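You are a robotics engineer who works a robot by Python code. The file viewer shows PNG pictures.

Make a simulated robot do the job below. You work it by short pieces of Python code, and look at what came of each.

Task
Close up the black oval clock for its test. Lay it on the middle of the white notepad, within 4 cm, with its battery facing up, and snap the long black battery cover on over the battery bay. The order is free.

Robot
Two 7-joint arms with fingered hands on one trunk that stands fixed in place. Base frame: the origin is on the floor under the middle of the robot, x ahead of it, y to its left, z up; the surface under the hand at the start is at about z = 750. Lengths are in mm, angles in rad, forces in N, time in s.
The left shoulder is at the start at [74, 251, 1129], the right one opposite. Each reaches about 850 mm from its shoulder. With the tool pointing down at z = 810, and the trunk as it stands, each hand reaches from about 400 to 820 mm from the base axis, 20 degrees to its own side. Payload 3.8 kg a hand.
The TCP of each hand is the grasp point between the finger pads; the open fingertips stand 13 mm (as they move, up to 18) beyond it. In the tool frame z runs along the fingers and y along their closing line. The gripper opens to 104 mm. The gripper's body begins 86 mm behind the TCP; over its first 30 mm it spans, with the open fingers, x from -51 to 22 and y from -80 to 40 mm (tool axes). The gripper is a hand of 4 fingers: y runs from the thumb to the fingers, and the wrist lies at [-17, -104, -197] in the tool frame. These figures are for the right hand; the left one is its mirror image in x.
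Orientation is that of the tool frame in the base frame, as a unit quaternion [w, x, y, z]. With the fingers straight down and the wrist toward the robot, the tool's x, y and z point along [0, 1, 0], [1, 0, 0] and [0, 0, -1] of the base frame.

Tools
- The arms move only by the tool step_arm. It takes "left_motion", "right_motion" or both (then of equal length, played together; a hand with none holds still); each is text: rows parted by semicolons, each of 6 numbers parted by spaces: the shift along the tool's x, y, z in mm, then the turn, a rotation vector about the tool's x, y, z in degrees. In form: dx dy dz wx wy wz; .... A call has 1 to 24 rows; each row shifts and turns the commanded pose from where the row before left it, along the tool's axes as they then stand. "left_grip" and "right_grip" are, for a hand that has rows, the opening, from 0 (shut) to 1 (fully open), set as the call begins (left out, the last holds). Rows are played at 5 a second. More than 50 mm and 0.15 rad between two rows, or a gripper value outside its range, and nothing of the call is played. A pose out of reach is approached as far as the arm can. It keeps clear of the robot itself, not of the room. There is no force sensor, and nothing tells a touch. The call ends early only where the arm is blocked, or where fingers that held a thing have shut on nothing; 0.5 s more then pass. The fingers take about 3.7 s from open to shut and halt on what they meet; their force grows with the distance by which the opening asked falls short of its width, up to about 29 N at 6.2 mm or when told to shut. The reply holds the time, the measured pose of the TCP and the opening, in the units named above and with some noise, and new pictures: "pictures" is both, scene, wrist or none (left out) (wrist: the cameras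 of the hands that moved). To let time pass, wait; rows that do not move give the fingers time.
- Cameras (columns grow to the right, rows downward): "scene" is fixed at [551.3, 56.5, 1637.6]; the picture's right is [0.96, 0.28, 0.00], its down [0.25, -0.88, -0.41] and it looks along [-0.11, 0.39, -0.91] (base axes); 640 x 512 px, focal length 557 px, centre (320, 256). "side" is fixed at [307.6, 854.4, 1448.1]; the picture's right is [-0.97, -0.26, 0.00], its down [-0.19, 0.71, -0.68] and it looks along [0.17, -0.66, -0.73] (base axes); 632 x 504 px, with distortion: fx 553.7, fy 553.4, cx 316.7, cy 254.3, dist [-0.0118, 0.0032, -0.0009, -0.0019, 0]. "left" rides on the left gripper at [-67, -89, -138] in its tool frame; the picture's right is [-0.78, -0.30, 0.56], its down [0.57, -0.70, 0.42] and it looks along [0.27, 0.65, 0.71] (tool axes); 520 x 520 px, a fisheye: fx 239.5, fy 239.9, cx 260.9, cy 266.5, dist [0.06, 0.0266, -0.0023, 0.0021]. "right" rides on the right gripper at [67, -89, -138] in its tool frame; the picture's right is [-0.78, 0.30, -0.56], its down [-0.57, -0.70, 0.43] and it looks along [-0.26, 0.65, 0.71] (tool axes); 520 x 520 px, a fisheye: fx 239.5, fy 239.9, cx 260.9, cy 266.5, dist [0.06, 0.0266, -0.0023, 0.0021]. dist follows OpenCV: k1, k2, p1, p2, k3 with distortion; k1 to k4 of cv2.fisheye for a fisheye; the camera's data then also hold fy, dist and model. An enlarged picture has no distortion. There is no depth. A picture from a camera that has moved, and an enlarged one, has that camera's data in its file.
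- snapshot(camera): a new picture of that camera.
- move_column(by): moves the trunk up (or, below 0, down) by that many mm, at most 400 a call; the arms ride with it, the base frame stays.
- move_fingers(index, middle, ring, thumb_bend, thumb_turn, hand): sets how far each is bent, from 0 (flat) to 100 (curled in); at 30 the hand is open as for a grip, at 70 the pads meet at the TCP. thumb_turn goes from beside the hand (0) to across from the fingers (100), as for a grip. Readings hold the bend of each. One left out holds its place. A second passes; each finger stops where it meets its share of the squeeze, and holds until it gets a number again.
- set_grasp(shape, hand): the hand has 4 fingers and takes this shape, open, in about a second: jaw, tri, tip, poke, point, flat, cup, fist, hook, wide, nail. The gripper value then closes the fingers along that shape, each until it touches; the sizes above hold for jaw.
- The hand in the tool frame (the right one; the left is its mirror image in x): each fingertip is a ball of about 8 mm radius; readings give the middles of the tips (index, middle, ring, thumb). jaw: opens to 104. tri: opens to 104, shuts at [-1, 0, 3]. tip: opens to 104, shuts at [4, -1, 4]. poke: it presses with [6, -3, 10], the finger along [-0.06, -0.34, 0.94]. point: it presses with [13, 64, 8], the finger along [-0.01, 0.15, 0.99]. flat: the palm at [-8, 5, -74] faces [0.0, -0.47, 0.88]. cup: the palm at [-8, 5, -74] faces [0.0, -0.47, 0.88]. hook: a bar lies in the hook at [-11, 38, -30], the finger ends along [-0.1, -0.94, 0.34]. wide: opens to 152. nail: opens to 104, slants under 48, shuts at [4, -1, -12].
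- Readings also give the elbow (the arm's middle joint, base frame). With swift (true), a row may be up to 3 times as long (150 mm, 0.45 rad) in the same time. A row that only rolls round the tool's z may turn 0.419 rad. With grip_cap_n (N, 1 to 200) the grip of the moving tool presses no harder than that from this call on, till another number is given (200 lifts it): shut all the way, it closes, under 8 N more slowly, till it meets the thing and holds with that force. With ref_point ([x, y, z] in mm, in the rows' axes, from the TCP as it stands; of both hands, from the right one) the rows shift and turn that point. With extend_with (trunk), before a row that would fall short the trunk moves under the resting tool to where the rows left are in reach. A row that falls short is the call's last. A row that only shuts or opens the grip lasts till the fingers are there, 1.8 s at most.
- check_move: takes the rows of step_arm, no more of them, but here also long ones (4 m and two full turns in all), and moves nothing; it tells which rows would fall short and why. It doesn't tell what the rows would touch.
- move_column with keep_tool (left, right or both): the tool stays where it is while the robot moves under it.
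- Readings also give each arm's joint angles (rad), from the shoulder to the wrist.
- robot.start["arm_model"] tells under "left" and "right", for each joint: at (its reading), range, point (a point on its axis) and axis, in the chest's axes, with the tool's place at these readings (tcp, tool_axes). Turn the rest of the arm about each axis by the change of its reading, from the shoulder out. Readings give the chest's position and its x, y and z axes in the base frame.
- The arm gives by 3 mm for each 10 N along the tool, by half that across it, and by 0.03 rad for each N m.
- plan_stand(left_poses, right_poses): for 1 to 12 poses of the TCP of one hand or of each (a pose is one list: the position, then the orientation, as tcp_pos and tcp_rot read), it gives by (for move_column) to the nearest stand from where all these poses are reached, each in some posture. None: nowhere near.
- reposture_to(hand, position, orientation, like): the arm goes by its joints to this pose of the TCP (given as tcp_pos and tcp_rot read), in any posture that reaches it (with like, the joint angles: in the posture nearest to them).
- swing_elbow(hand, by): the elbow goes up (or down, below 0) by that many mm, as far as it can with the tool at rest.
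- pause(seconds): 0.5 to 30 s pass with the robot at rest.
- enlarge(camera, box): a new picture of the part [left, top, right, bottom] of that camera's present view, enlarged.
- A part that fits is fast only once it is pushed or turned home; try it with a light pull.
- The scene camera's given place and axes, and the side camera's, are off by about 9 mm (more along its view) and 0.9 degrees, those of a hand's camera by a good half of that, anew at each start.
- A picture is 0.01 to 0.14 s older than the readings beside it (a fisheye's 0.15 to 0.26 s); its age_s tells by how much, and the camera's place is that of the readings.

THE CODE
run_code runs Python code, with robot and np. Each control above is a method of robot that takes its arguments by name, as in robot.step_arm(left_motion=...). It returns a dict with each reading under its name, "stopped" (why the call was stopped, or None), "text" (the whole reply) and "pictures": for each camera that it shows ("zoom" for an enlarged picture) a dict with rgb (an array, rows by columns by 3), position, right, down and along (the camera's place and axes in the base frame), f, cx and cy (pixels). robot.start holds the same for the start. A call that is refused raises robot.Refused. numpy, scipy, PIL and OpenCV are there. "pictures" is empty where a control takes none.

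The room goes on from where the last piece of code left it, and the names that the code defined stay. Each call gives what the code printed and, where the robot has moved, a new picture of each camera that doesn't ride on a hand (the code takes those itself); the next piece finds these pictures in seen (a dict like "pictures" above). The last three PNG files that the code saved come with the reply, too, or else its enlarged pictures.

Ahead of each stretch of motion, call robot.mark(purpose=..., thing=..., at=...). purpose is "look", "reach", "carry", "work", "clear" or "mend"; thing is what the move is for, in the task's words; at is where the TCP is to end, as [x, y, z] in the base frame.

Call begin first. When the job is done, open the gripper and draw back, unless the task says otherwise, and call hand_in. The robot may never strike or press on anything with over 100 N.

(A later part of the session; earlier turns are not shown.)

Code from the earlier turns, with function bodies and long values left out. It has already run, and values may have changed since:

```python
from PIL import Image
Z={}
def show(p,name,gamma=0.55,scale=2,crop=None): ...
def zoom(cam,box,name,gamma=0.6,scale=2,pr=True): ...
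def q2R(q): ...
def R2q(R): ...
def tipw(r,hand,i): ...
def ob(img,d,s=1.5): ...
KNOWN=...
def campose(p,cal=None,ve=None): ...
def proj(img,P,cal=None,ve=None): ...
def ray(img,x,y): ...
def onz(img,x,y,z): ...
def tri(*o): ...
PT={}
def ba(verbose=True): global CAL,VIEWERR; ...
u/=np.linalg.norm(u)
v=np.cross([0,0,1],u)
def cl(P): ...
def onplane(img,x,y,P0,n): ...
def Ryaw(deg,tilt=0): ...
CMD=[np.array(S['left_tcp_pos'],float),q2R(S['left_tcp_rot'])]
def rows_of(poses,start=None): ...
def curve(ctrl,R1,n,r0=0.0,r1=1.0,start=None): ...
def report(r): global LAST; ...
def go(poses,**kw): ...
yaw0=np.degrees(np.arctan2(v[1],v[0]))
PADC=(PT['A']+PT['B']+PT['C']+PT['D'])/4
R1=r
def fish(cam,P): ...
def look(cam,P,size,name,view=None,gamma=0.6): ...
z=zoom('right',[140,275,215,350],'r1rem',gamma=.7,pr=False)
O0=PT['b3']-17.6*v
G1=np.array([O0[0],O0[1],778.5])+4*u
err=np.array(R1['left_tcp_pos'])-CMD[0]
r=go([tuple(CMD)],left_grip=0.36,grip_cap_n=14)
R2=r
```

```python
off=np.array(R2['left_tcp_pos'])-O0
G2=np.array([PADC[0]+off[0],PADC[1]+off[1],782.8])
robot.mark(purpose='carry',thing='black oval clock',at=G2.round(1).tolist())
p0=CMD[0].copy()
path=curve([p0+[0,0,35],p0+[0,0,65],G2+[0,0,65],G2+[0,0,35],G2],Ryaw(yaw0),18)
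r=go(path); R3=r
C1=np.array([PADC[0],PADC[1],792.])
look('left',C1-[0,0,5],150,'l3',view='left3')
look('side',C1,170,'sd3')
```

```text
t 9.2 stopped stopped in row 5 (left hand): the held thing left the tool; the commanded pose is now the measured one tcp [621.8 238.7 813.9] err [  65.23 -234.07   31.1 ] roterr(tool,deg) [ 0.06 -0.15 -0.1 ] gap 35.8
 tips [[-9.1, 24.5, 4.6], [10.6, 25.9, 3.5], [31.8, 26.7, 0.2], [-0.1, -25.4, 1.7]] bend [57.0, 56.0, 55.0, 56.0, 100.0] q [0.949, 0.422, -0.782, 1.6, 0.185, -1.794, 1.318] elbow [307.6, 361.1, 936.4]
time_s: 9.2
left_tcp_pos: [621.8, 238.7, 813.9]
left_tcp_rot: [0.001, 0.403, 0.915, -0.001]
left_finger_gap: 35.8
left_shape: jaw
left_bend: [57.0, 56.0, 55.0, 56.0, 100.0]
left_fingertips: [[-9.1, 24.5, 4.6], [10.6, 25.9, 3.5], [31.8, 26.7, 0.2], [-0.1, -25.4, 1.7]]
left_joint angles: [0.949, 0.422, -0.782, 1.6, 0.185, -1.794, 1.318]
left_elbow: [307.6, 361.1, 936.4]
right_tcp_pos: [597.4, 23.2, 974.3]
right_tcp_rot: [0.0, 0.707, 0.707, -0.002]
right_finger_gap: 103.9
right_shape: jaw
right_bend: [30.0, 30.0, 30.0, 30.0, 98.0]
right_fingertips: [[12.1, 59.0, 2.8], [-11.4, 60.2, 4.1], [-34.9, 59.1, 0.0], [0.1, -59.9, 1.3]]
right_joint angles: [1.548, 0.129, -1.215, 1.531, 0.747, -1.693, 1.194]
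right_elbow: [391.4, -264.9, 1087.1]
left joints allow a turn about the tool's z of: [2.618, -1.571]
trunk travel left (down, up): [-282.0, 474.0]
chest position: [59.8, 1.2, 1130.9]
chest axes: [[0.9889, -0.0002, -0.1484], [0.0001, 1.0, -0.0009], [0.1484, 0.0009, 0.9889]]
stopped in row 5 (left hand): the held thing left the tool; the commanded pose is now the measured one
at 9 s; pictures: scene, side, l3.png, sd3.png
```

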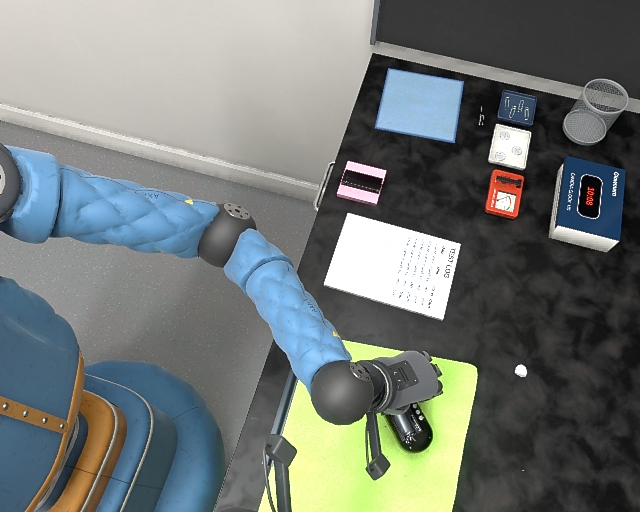

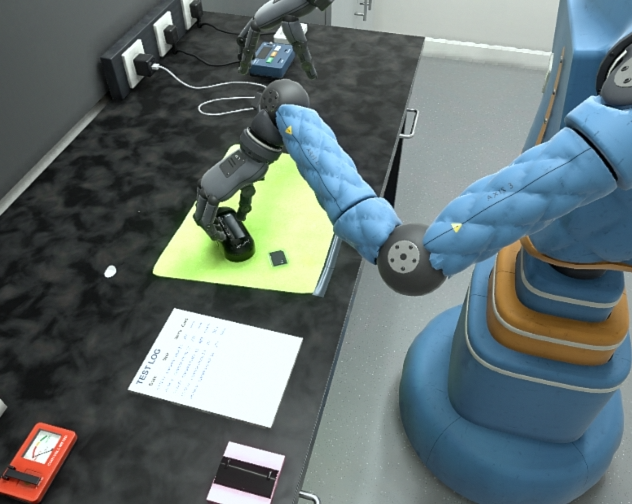

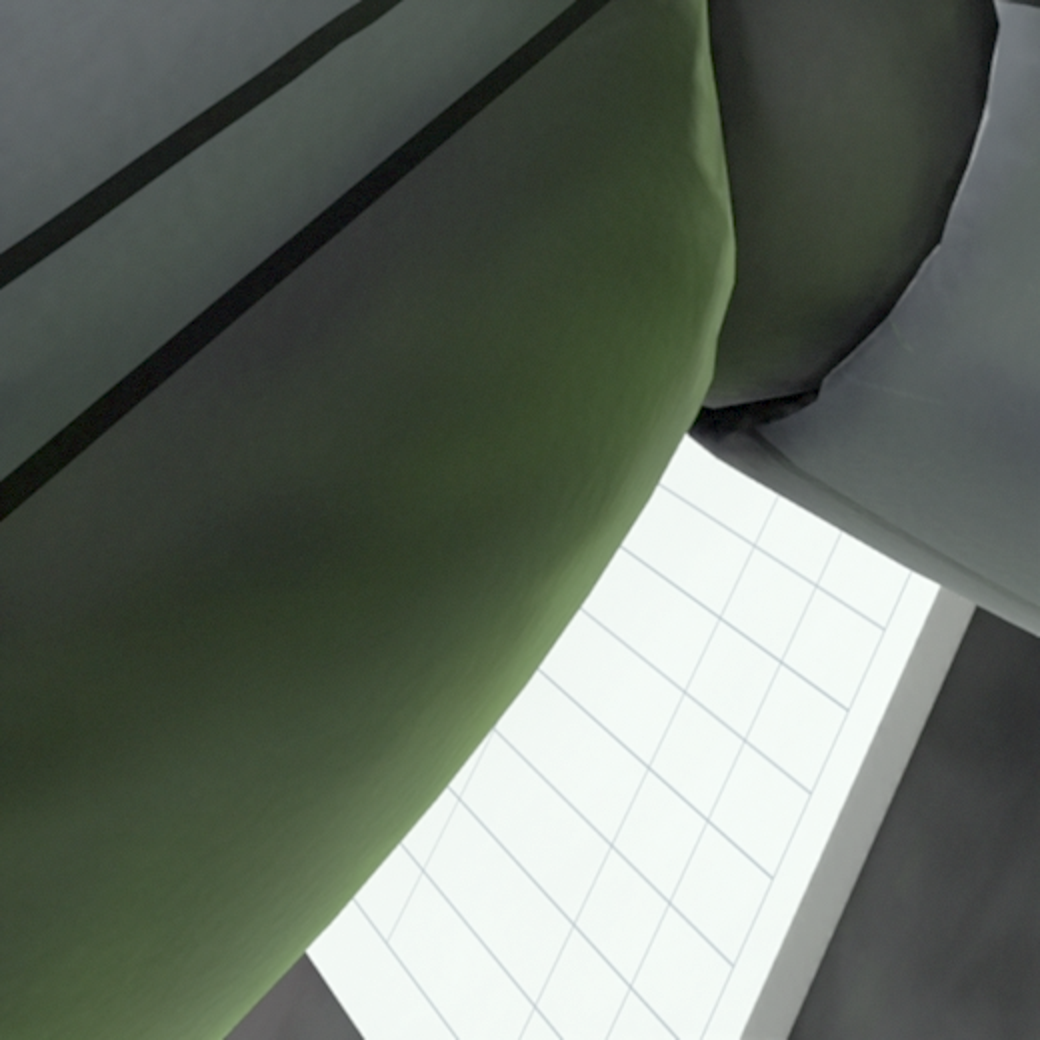

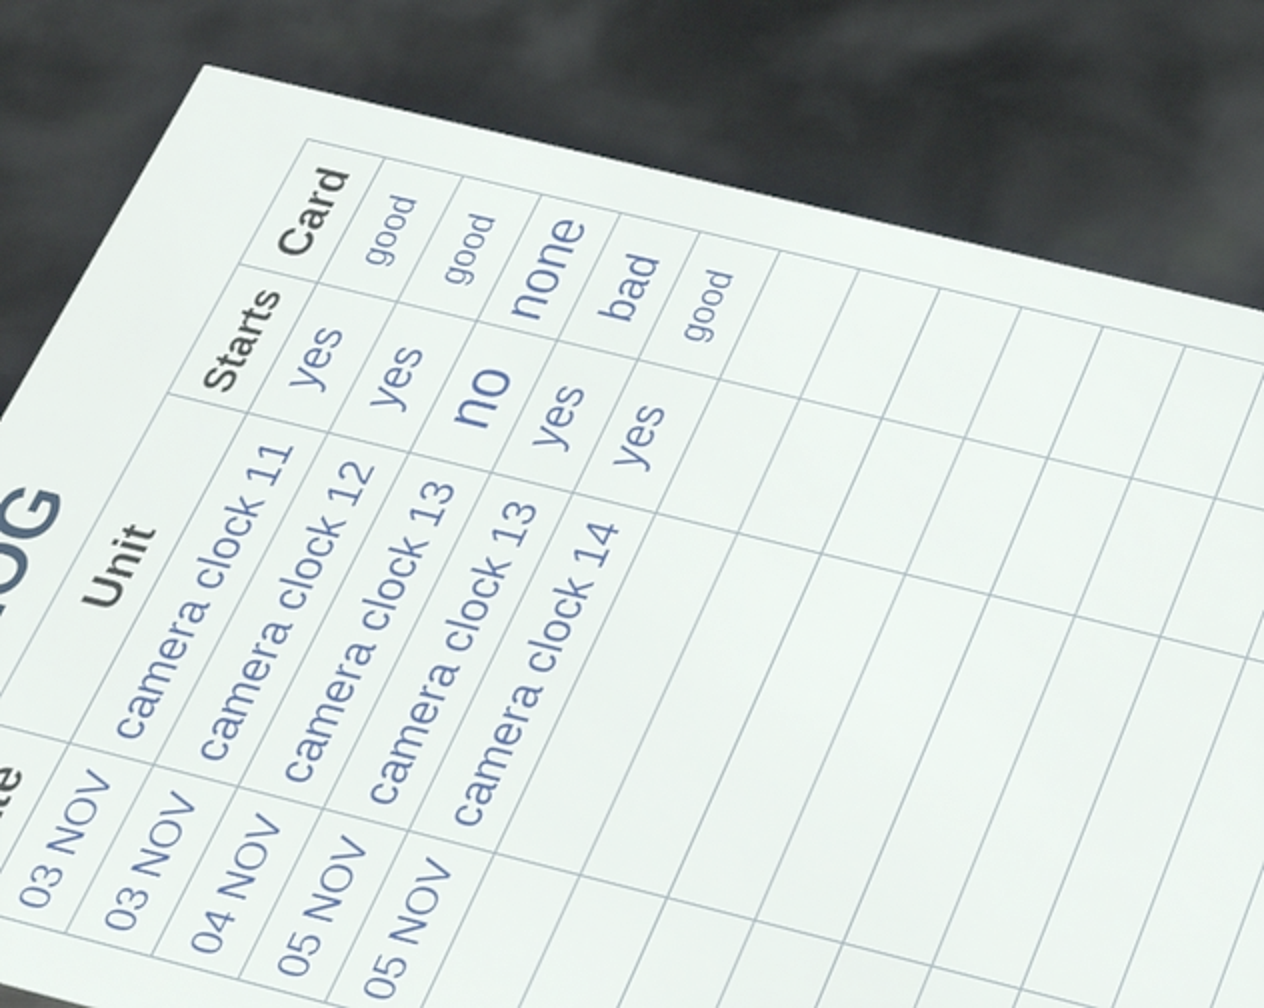

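```python
CMD[0],CMD[1]=np.array(R3['left_tcp_pos'],float),q2R(R3['left_tcp_rot'])
look('left',O0-[0,0,10],150,'l3',view='left3')
look('side',O0+[0,0,0],170,'sd3')
look('scene',O0+[0,0,0],170,'sc3')
```

```text
at 9 s; pictures: l3.png, sd3.png, sc3.png
```

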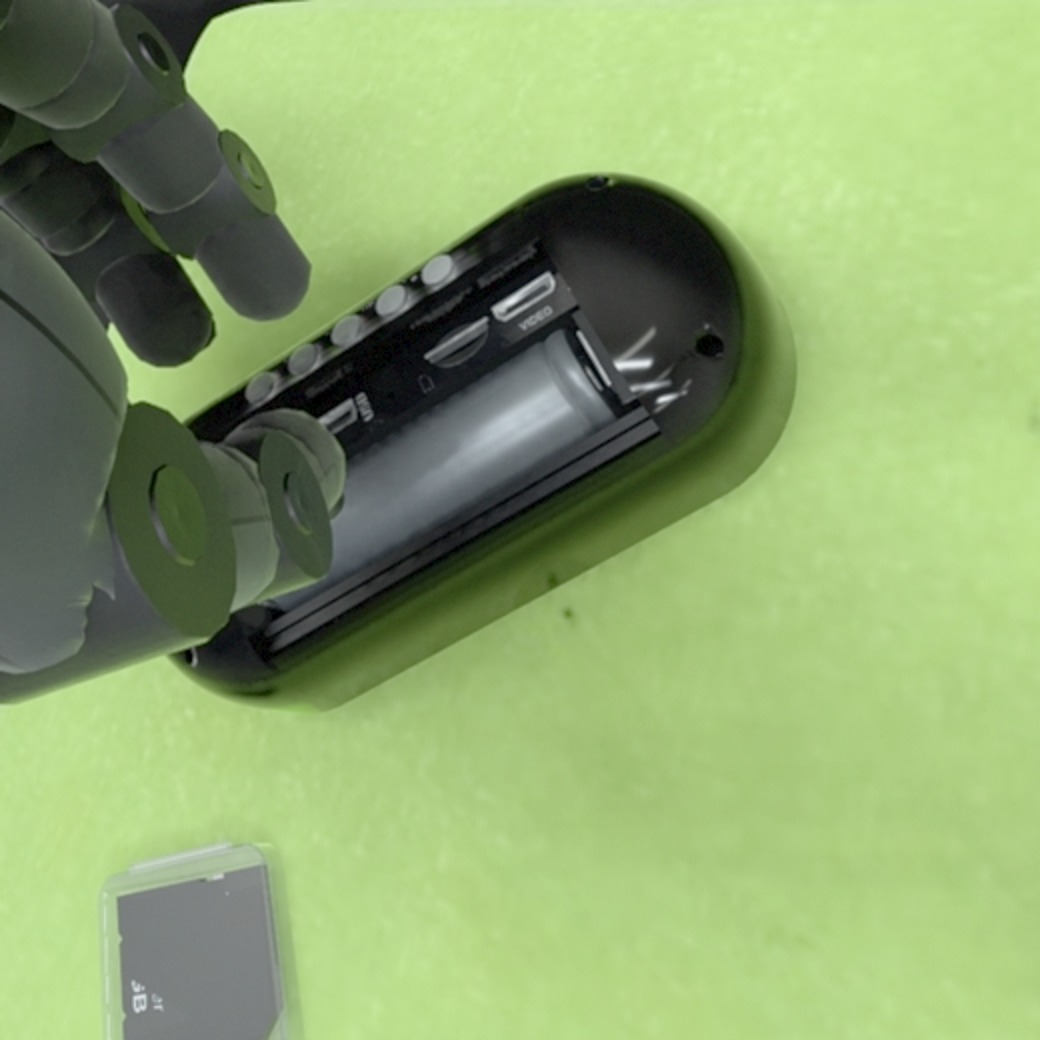

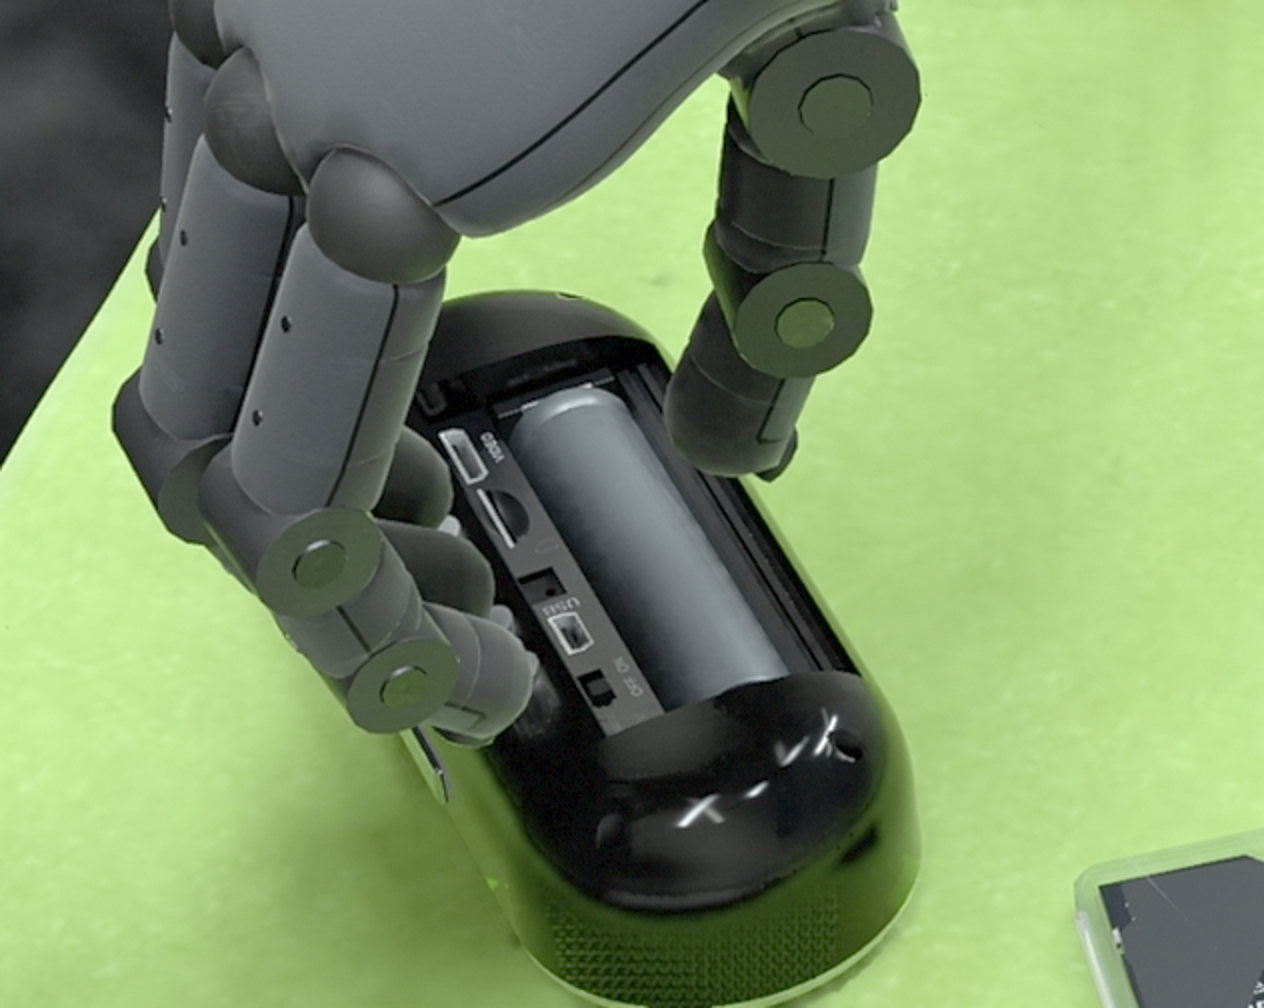

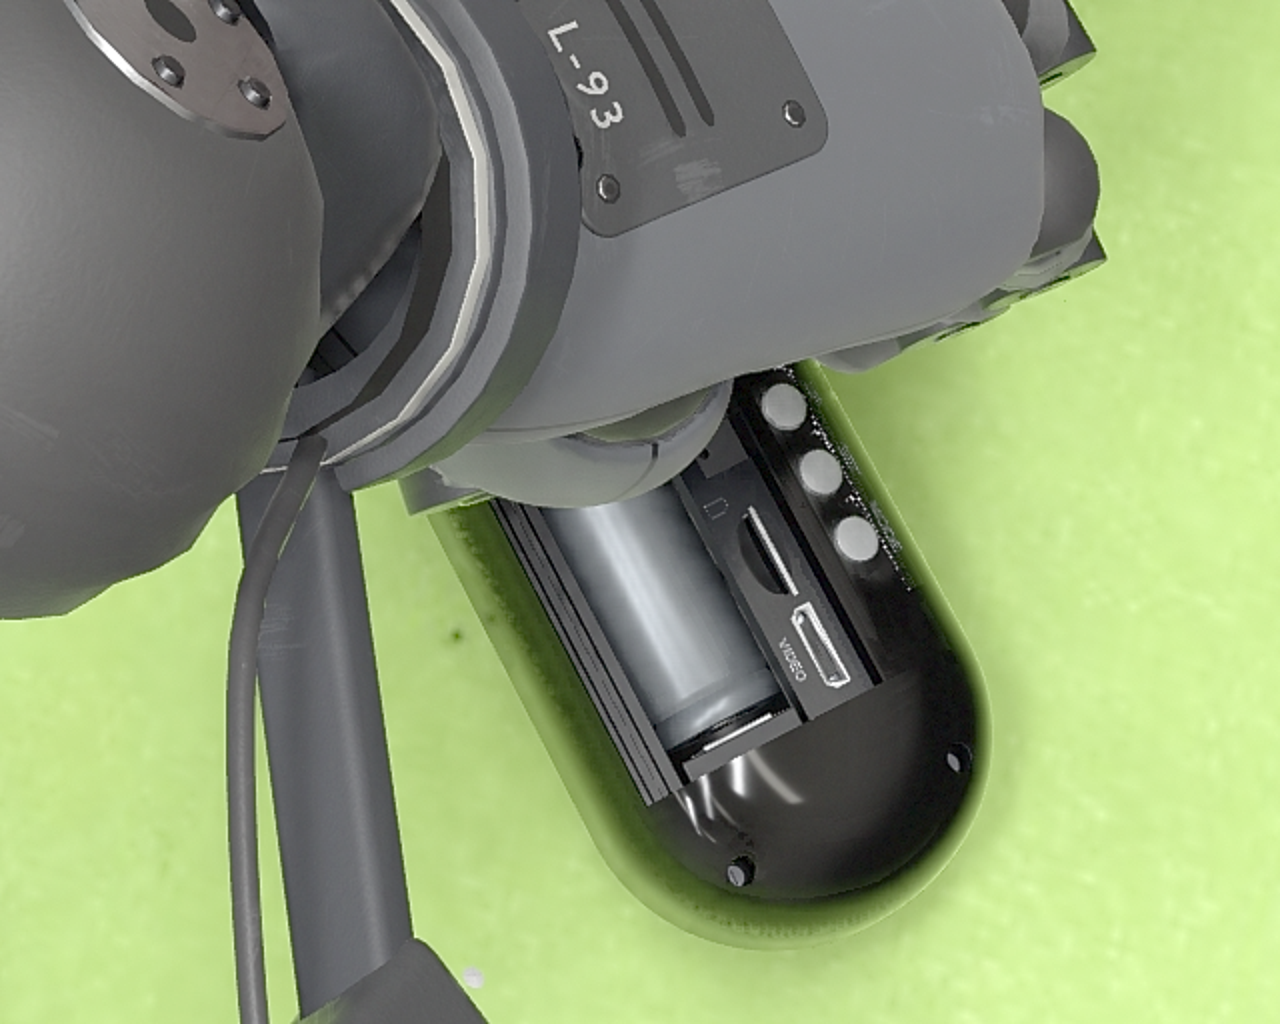

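```python
from PIL import ImageDraw
b3n,e=tri(('l3',346,330),('sc3',784,406));print(b3n,e)
b5n,e=tri(('l3',438,270),('sc3',857,538));print(b5n,e)
b1n=onz('l3',261,387,b5n[2]);print(b1n)
un=onz('l3',438,270,b5n[2])-b1n;un[2]=0;un/=np.linalg.norm(un);vn=np.cross([0,0,1],un);On=b3n-17.6*vn
yawn=np.degrees(np.arctan2(vn[1],vn[0]));print(On,yawn,On-O0)
lines=[('sc_clock',[(300,410),(500,800)],O0,v),('sc_clock',[(720,280),(880,585)],O0,v),
('sd_clock',[(372,470),(520,735)],O0,v),('sd_clock',[(720,290),(860,505)],O0,v),
('r_clock0',[(400,687),(800,662)],O0,v),('r_clock0',[(400,390),(820,403)],O0,v),
('l_clock0',[(640,450),(580,670)],O0,v),('l_clock0',[(340,420),(275,640)],O0,v),
('l1b',[(560,915),(900,728)],O0,v),('l3',[(400,675),(700,505)],On,vn),
('sc3',[(440,540),(590,822)],On,vn),('sc3',[(835,390),(940,585)],On,vn),('sd3',[(770,500),(860,650)],On,vn),('sd3',[(450,815),(500,905)],On,vn)]
im=Image.new('RGB',(1280,800),'white');D=ImageDraw.Draw(im)
f=lambda a,z:(640+16*a,760-16*(z-752))
for a in range(-40,41,5): D.line([f(a,750),f(a,800)],fill=(220,220,220));D.text(f(a,751),str(a),fill='black')
for z in range(755,800,5): D.line([f(-40,z),f(40,z)],fill=(220,220,220));D.text(f(-39,z),str(z),fill='black')
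def edgefind(img,x,y,nx,ny,L=14):
    a=Z[img]['rgb'].astype(float).sum(2); s=np.arange(-L,L+.1,.5)
    from scipy.ndimage import map_coordinates,gaussian_filter1d
    pr=np.mean([map_coordinates(a,[(y+s*ny+k*nx+.5)/2-.5,(x+s*nx-k*ny+.5)/2-.5],order=1) for k in range(-8,9,2)],0)
    g=np.abs(gaussian_filter1d(pr,1.5,order=1)); i=g.argmax(); return x+s[i]*nx,y+s[i]*ny
for img,pts,O,vv in lines:
    d=np.array(pts[1])-pts[0];d=d/np.linalg.norm(d)
    for x,y in pts:
        x2,y2=edgefind(img,x,y,-d[1],d[0],8)
        a=[(onz(img,x2,y2,z)-O)@vv for z in (750,800)]
        D.line([f(a[0],750),f(a[1],800)],fill={'sc':'red','sd':'blue','r_':'green'}.get(img[:2],'orange'))
        print(img,round(x2-x,1),round(y2-y,1),np.round(a,1))
D.line([f(-40,753.7),f(40,753.7)],fill='black')
for i in range(4):
    P=tipw(R2,'left',i);c=f((P-O0)@v,P[2]);D.ellipse([c[0]-128,c[1]-128,c[0]+128,c[1]+128],outline='black')
im.save('a.png')
```

```text
[640.51 238.   795.07] [1.16 1.16]
[653.58 224.59 793.72] [1.39 1.39]
[627.14 252.72 793.72]
[627.51 226.13 795.07] 42.404948853896286 [0.47 5.75 8.26]
sc_clock -1.3 0.7 [-26.9 -34.9]
sc_clock -1.8 0.9 [-26.7 -34.8]
sc_clock -4.0 2.1 [30.8 19.5]
sc_clock 5.8 -3.0 [31.7 20.4]
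sd_clock -2.2 1.2 [27.3 39.1]
sd_clock 2.2 -1.2 [26.6 38.5]
sd_clock -4.2 2.7 [-34.  -17.8]
sd_clock -5.9 3.8 [-34.3 -18.1]
r_clock0 -0.0 -0.5 [-24.8 -45.6]
r_clock0 -0.1 -1.5 [-24.6 -45.5]
r_clock0 0.0 -1.0 [43.  12.7]
r_clock0 0.0 -1.5 [43.3 13.1]
l_clock0 -1.4 -0.4 [-25.7 -38.4]
l_clock0 -1.4 -0.4 [-25.9 -38.5]
l_clock0 -1.4 -0.4 [38.  17.4]
l_clock0 -4.8 -1.4 [37.5 16.9]
l1b 0.5 0.9 [-25.7 -39.6]
l1b 1.0 1.8 [-25.6 -39.5]
l3 -1.0 -1.7 [-21.4 -36.5]
l3 1.5 2.6 [-21.6 -36.6]
sc3 -1.3 0.7 [-24.1 -32.6]
sc3 -5.3 2.8 [-24.1 -32.5]
sc3 -1.3 0.7 [35.8 24.1]
sc3 -3.1 1.7 [35.4 23.7]
sd3 -5.6 3.3 [-32.4 -16.6]
sd3 -3.0 1.8 [-32.4 -16.6]
sd3 0.0 0.0 [28.9 40.3]
sd3 0.0 0.0 [28.9 40.3]
at 9 s; pictures: a.png
```

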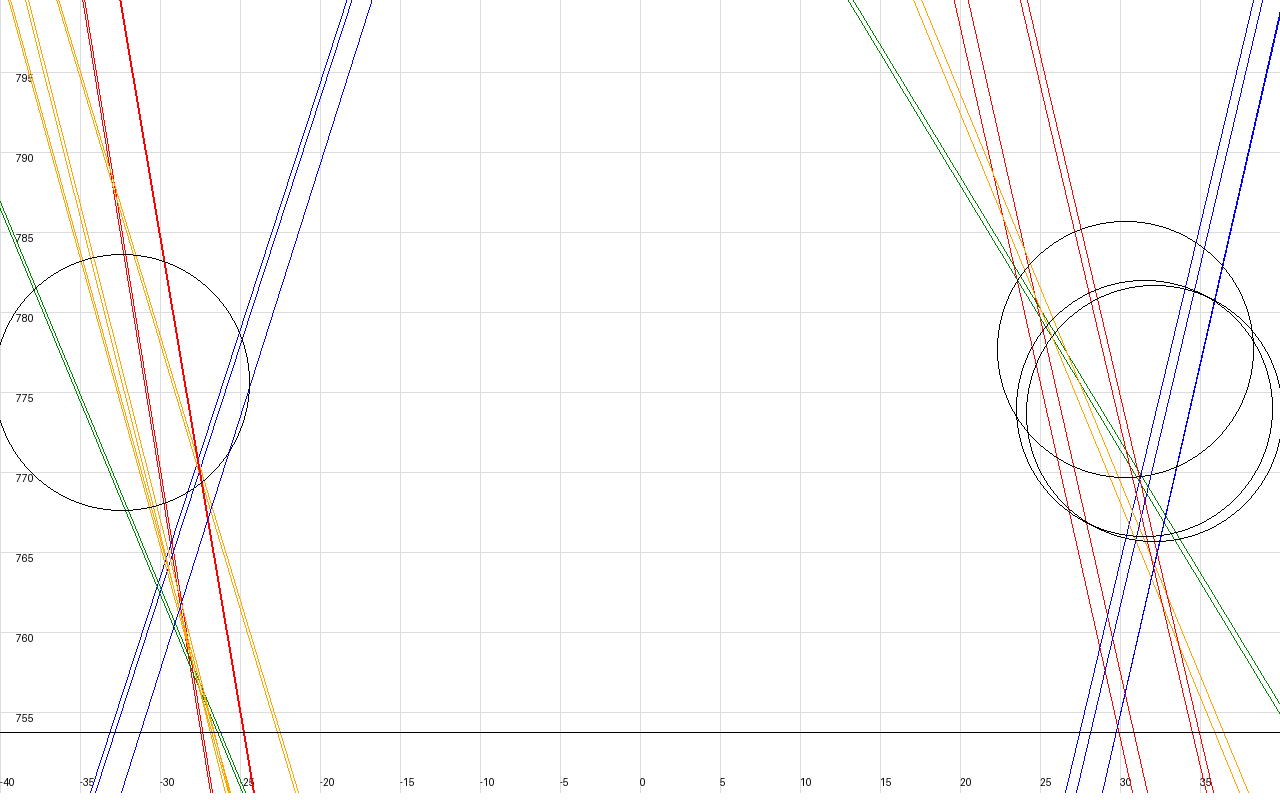

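```python
hn,e=tri(('sd3',548,591),('sc3',703,453));print('hole',hn,e)
b3n=onz('sc3',784,406,786.8);b5n=onz('sc3',857,538,786.8)
e1=onz('sc3',651,806,780)-onz('sc3',492,503,780);print(np.degrees(np.arctan2(e1[1],e1[0]))+90,np.degrees(np.arctan2(*(b5n-b3n)[[1,0]]))+90)
yawn=43.0; vn=np.array([np.cos(np.radians(yawn)),np.sin(np.radians(yawn)),0]);un=np.cross(vn,[0,0,1])
On=b3n-17.6*vn;print(On,On-O0,hn-PT['hole'])
G1=np.array([On[0],On[1],768.8])+11*un
robot.mark(purpose='mend',thing='black oval clock',at=G1.round(1).tolist())
T=G1+[1.2,-0.2,0]
path=curve([[T[0],T[1],812],[T[0],T[1],807]],Ryaw(yawn),7)
path+=curve([T],Ryaw(yawn),6,start=path[-1])
r=go(path,left_grip=0.74); R4=r
print('tcp in clock frame',(np.array(r['left_tcp_pos'])-On)@np.array([un,vn,[0,0,1]]).T)
look('left',On-[0,0,10],150,'l4',view='left4')
look('side',On+[0,0,0],170,'sd4')
```

```text
hole [634.43 231.85 779.61] [0.25 0.25]
42.748696423929594 43.015439266272246
[629.68 227.5  786.8 ] [ 2.63  7.13 -0.01] [2.56 7.51 0.02]
t 12.2 stopped None tcp [638.  218.5 767.8] err [-0.38 -0.76 -1.  ] roterr(tool,deg) [ 0.21 -0.09  0.03] gap 74.1
 tips [[-11.6, 45.8, 4.0], [11.0, 46.4, 4.6], [33.8, 46.3, 0.9], [0.0, -47.6, 2.8]] bend [40.0, 41.0, 41.0, 42.0, 99.0] q [0.934, 0.335, -0.817, 1.429, 0.122, -1.679, 1.351] elbow [310.1, 338.2, 926.7]
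tcp in clock frame [ 12.26  -0.05 -19.  ]
at 12 s; pictures: scene, side, l4.png, sd4.png
```

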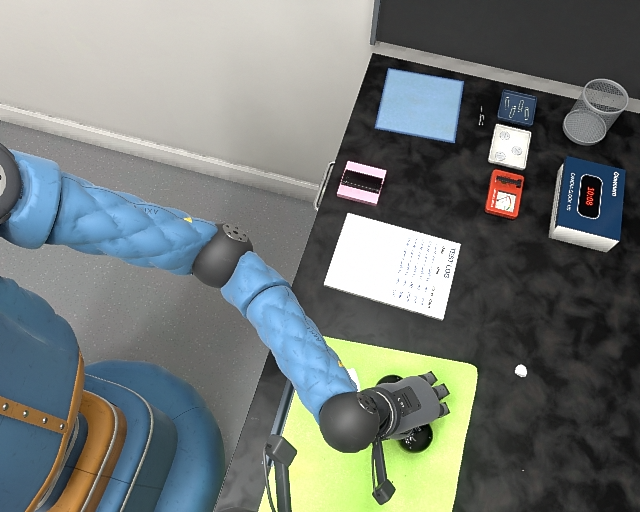

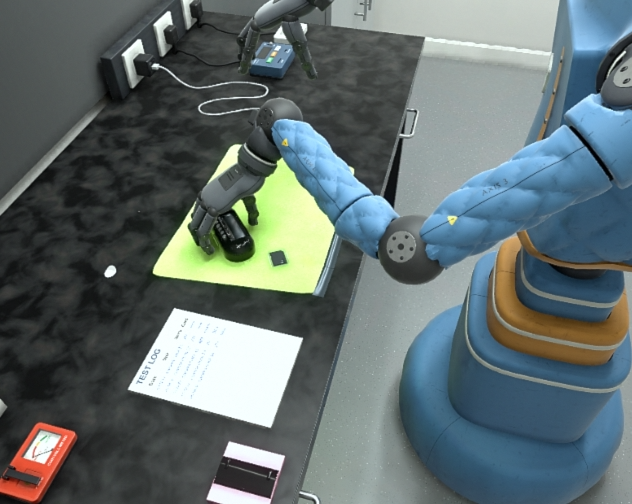

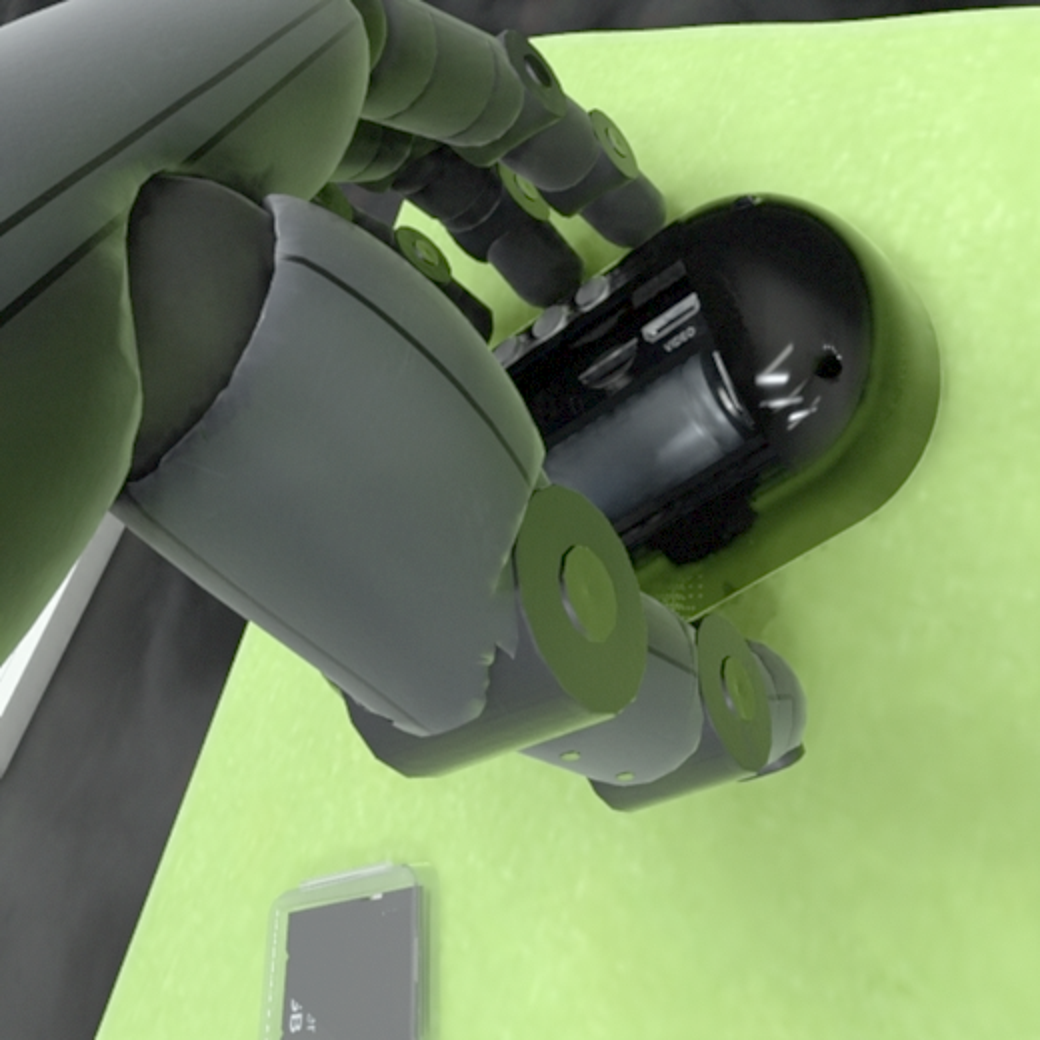

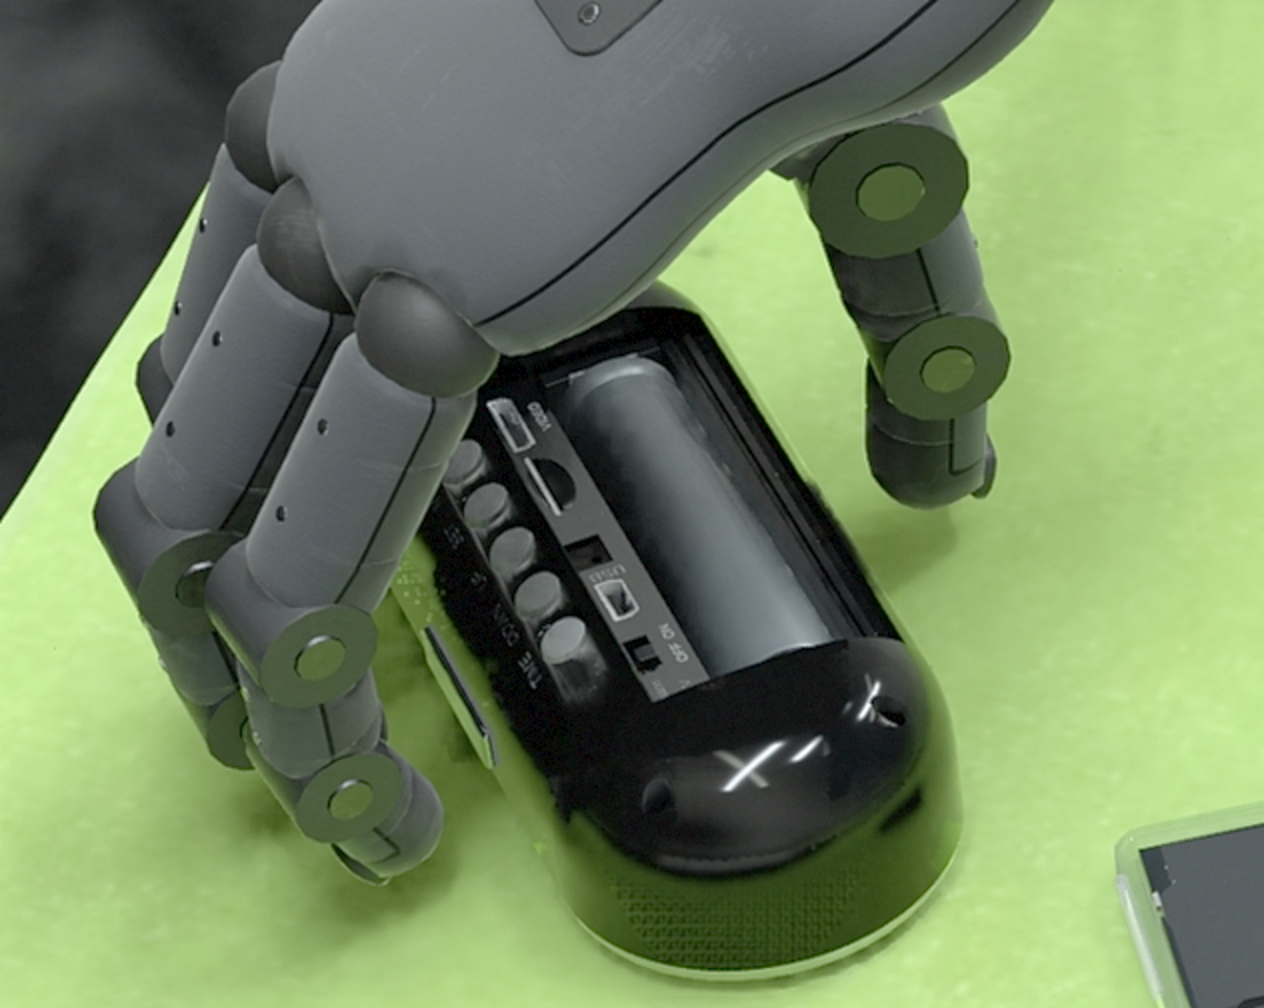

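```python
r=robot.move_fingers(index=60,ring=60,thumb_bend=60,hand='left'); report(r); R5=r
look('left',On-[0,0,10],150,'l5',view='left5')
look('side',On+[0,0,0],170,'sd5')
```

```text
t 13.5 stopped None tcp [637.8 219.3 768.3] err [-0.58  0.04 -0.5 ] roterr(tool,deg) [ 0.32 -0.14  0.03] gap 53.6
 tips [[-10.0, 38.3, 5.1], [11.0, 46.4, 4.6], [31.9, 33.5, 1.0], [-4.1, -30.1, 4.7]] bend [46.0, 41.0, 50.0, 60.0, 98.0] q [0.934, 0.337, -0.817, 1.431, 0.122, -1.679, 1.351] elbow [310.1, 338.2, 926.7]
at 13 s; pictures: scene, side, l5.png, sd5.png
```

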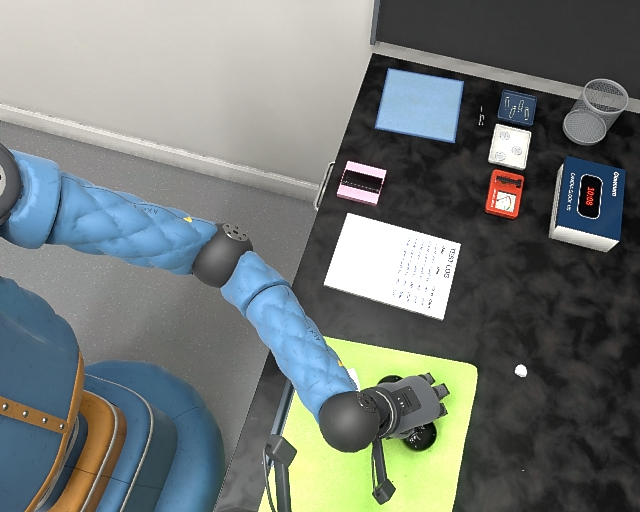

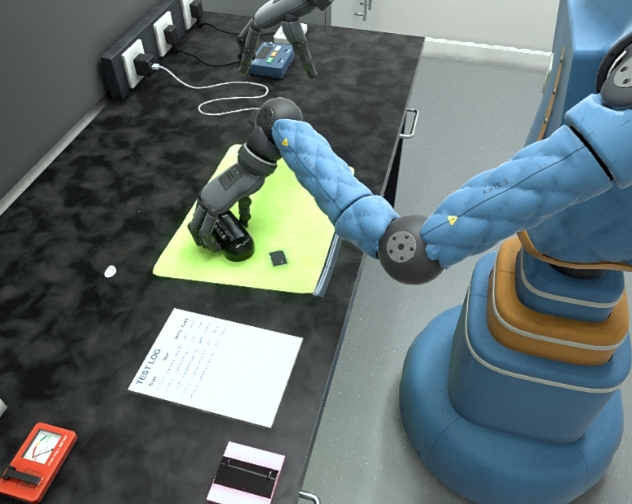

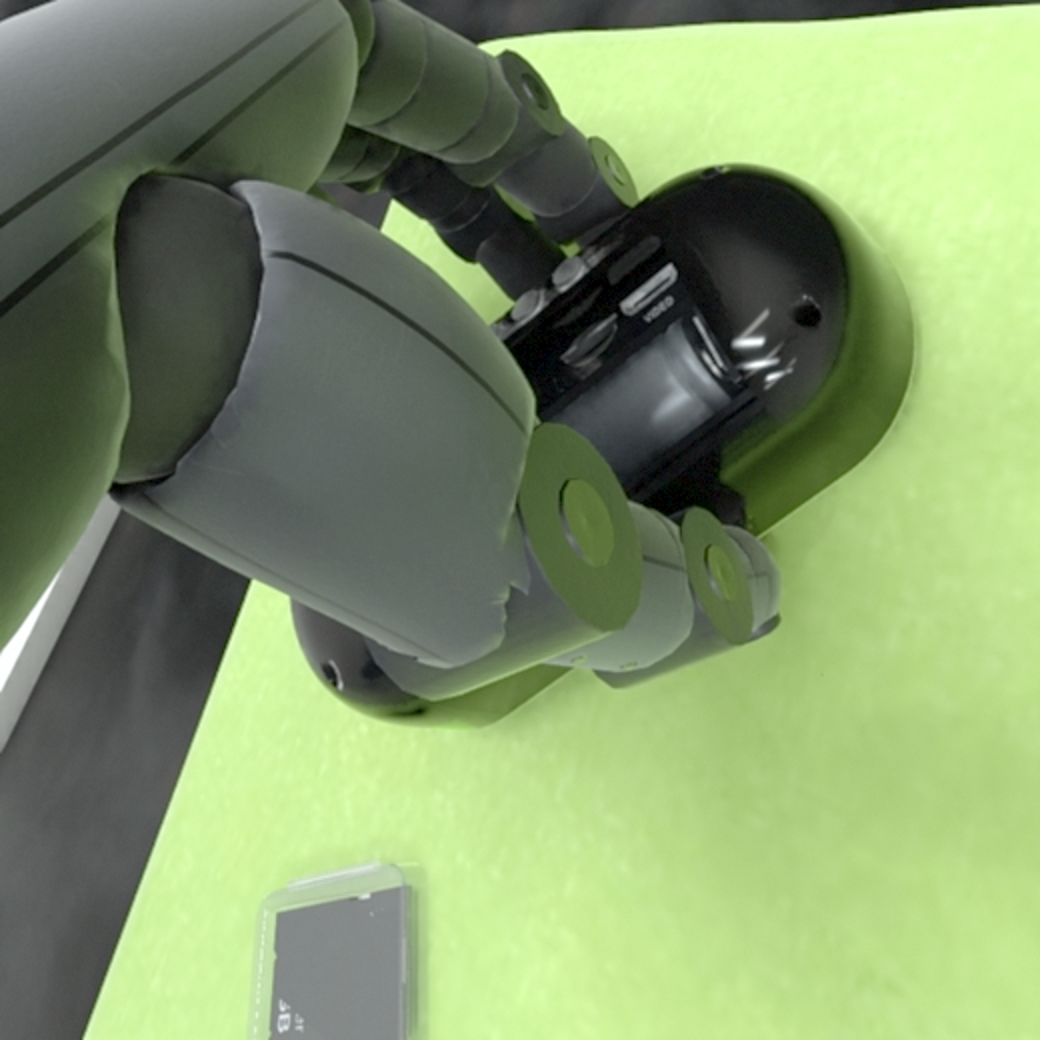

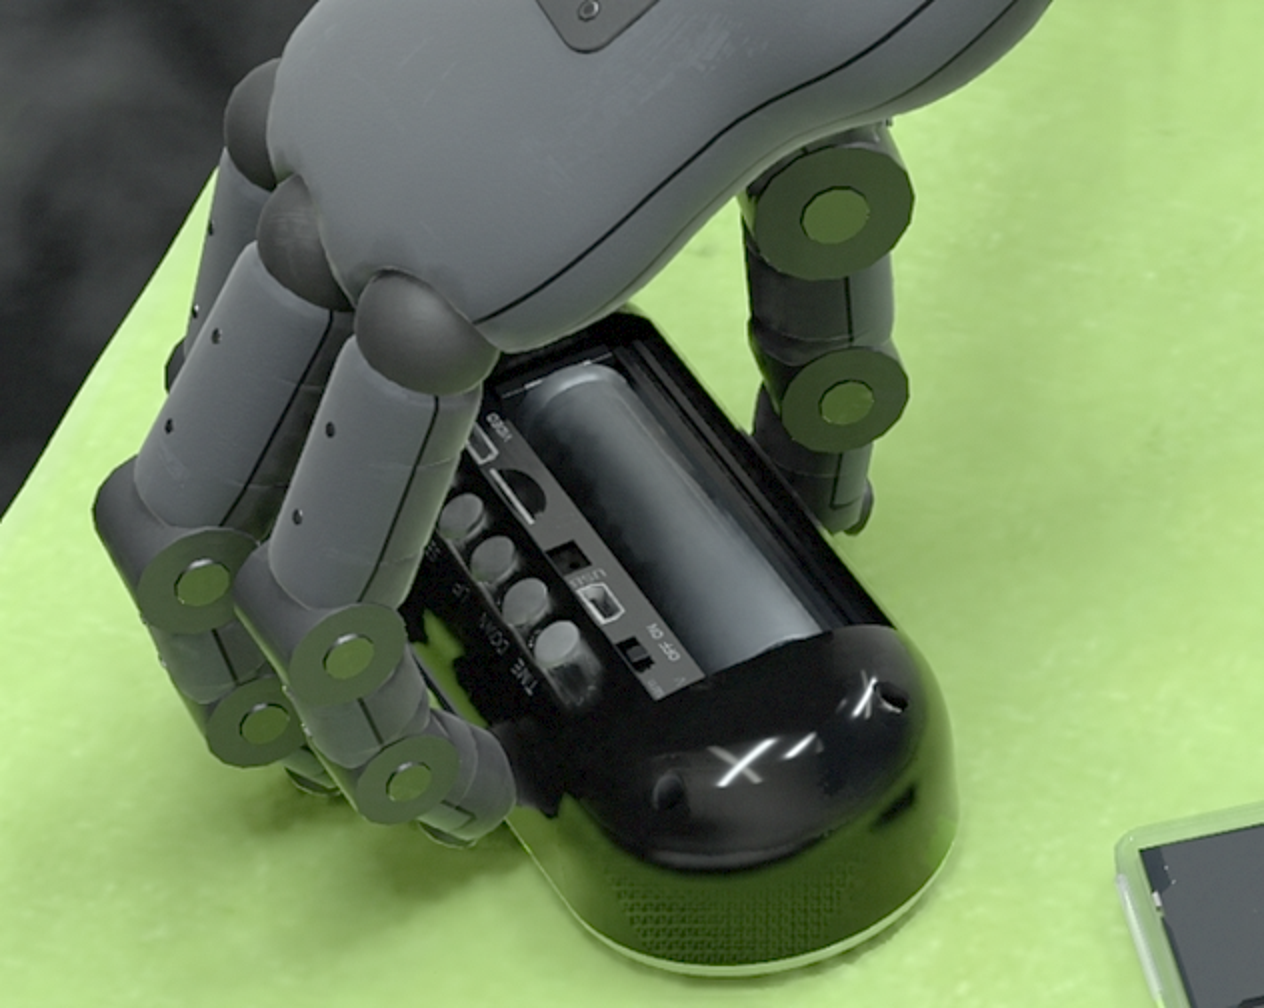

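```python
G2=np.array([PADC[0],PADC[1],773.0])+12*un-2.5*vn
robot.mark(purpose='carry',thing='black oval clock',at=G2.round(1).tolist())
BOX=[190,230,410,450]
a=zoom('left',BOX,'l5',pr=False)
r=go(curve([CMD[0]+[0,0,9]],CMD[1],3)); R6=r
b=zoom('left',BOX,'l6',pr=False)
look('side',On+[0,0,0],170,'sd6')
```

```text
t 14.6 stopped None tcp [638.5 217.5 777.2] err [ 0.12 -1.76 -0.6 ] roterr(tool,deg) [ 0.21 -0.09  0.03] gap 53.9
 tips [[-10.0, 38.3, 5.1], [11.0, 46.4, 4.6], [31.9, 33.5, 1.0], [-4.4, -31.3, 4.8]] bend [46.0, 41.0, 50.0, 61.0, 97.0] q [0.944, 0.337, -0.812, 1.445, 0.126, -1.7, 1.344] elbow [309.0, 336.4, 925.8]
at 15 s; pictures: scene, side, l5.png, l6.png, sd6.png
```

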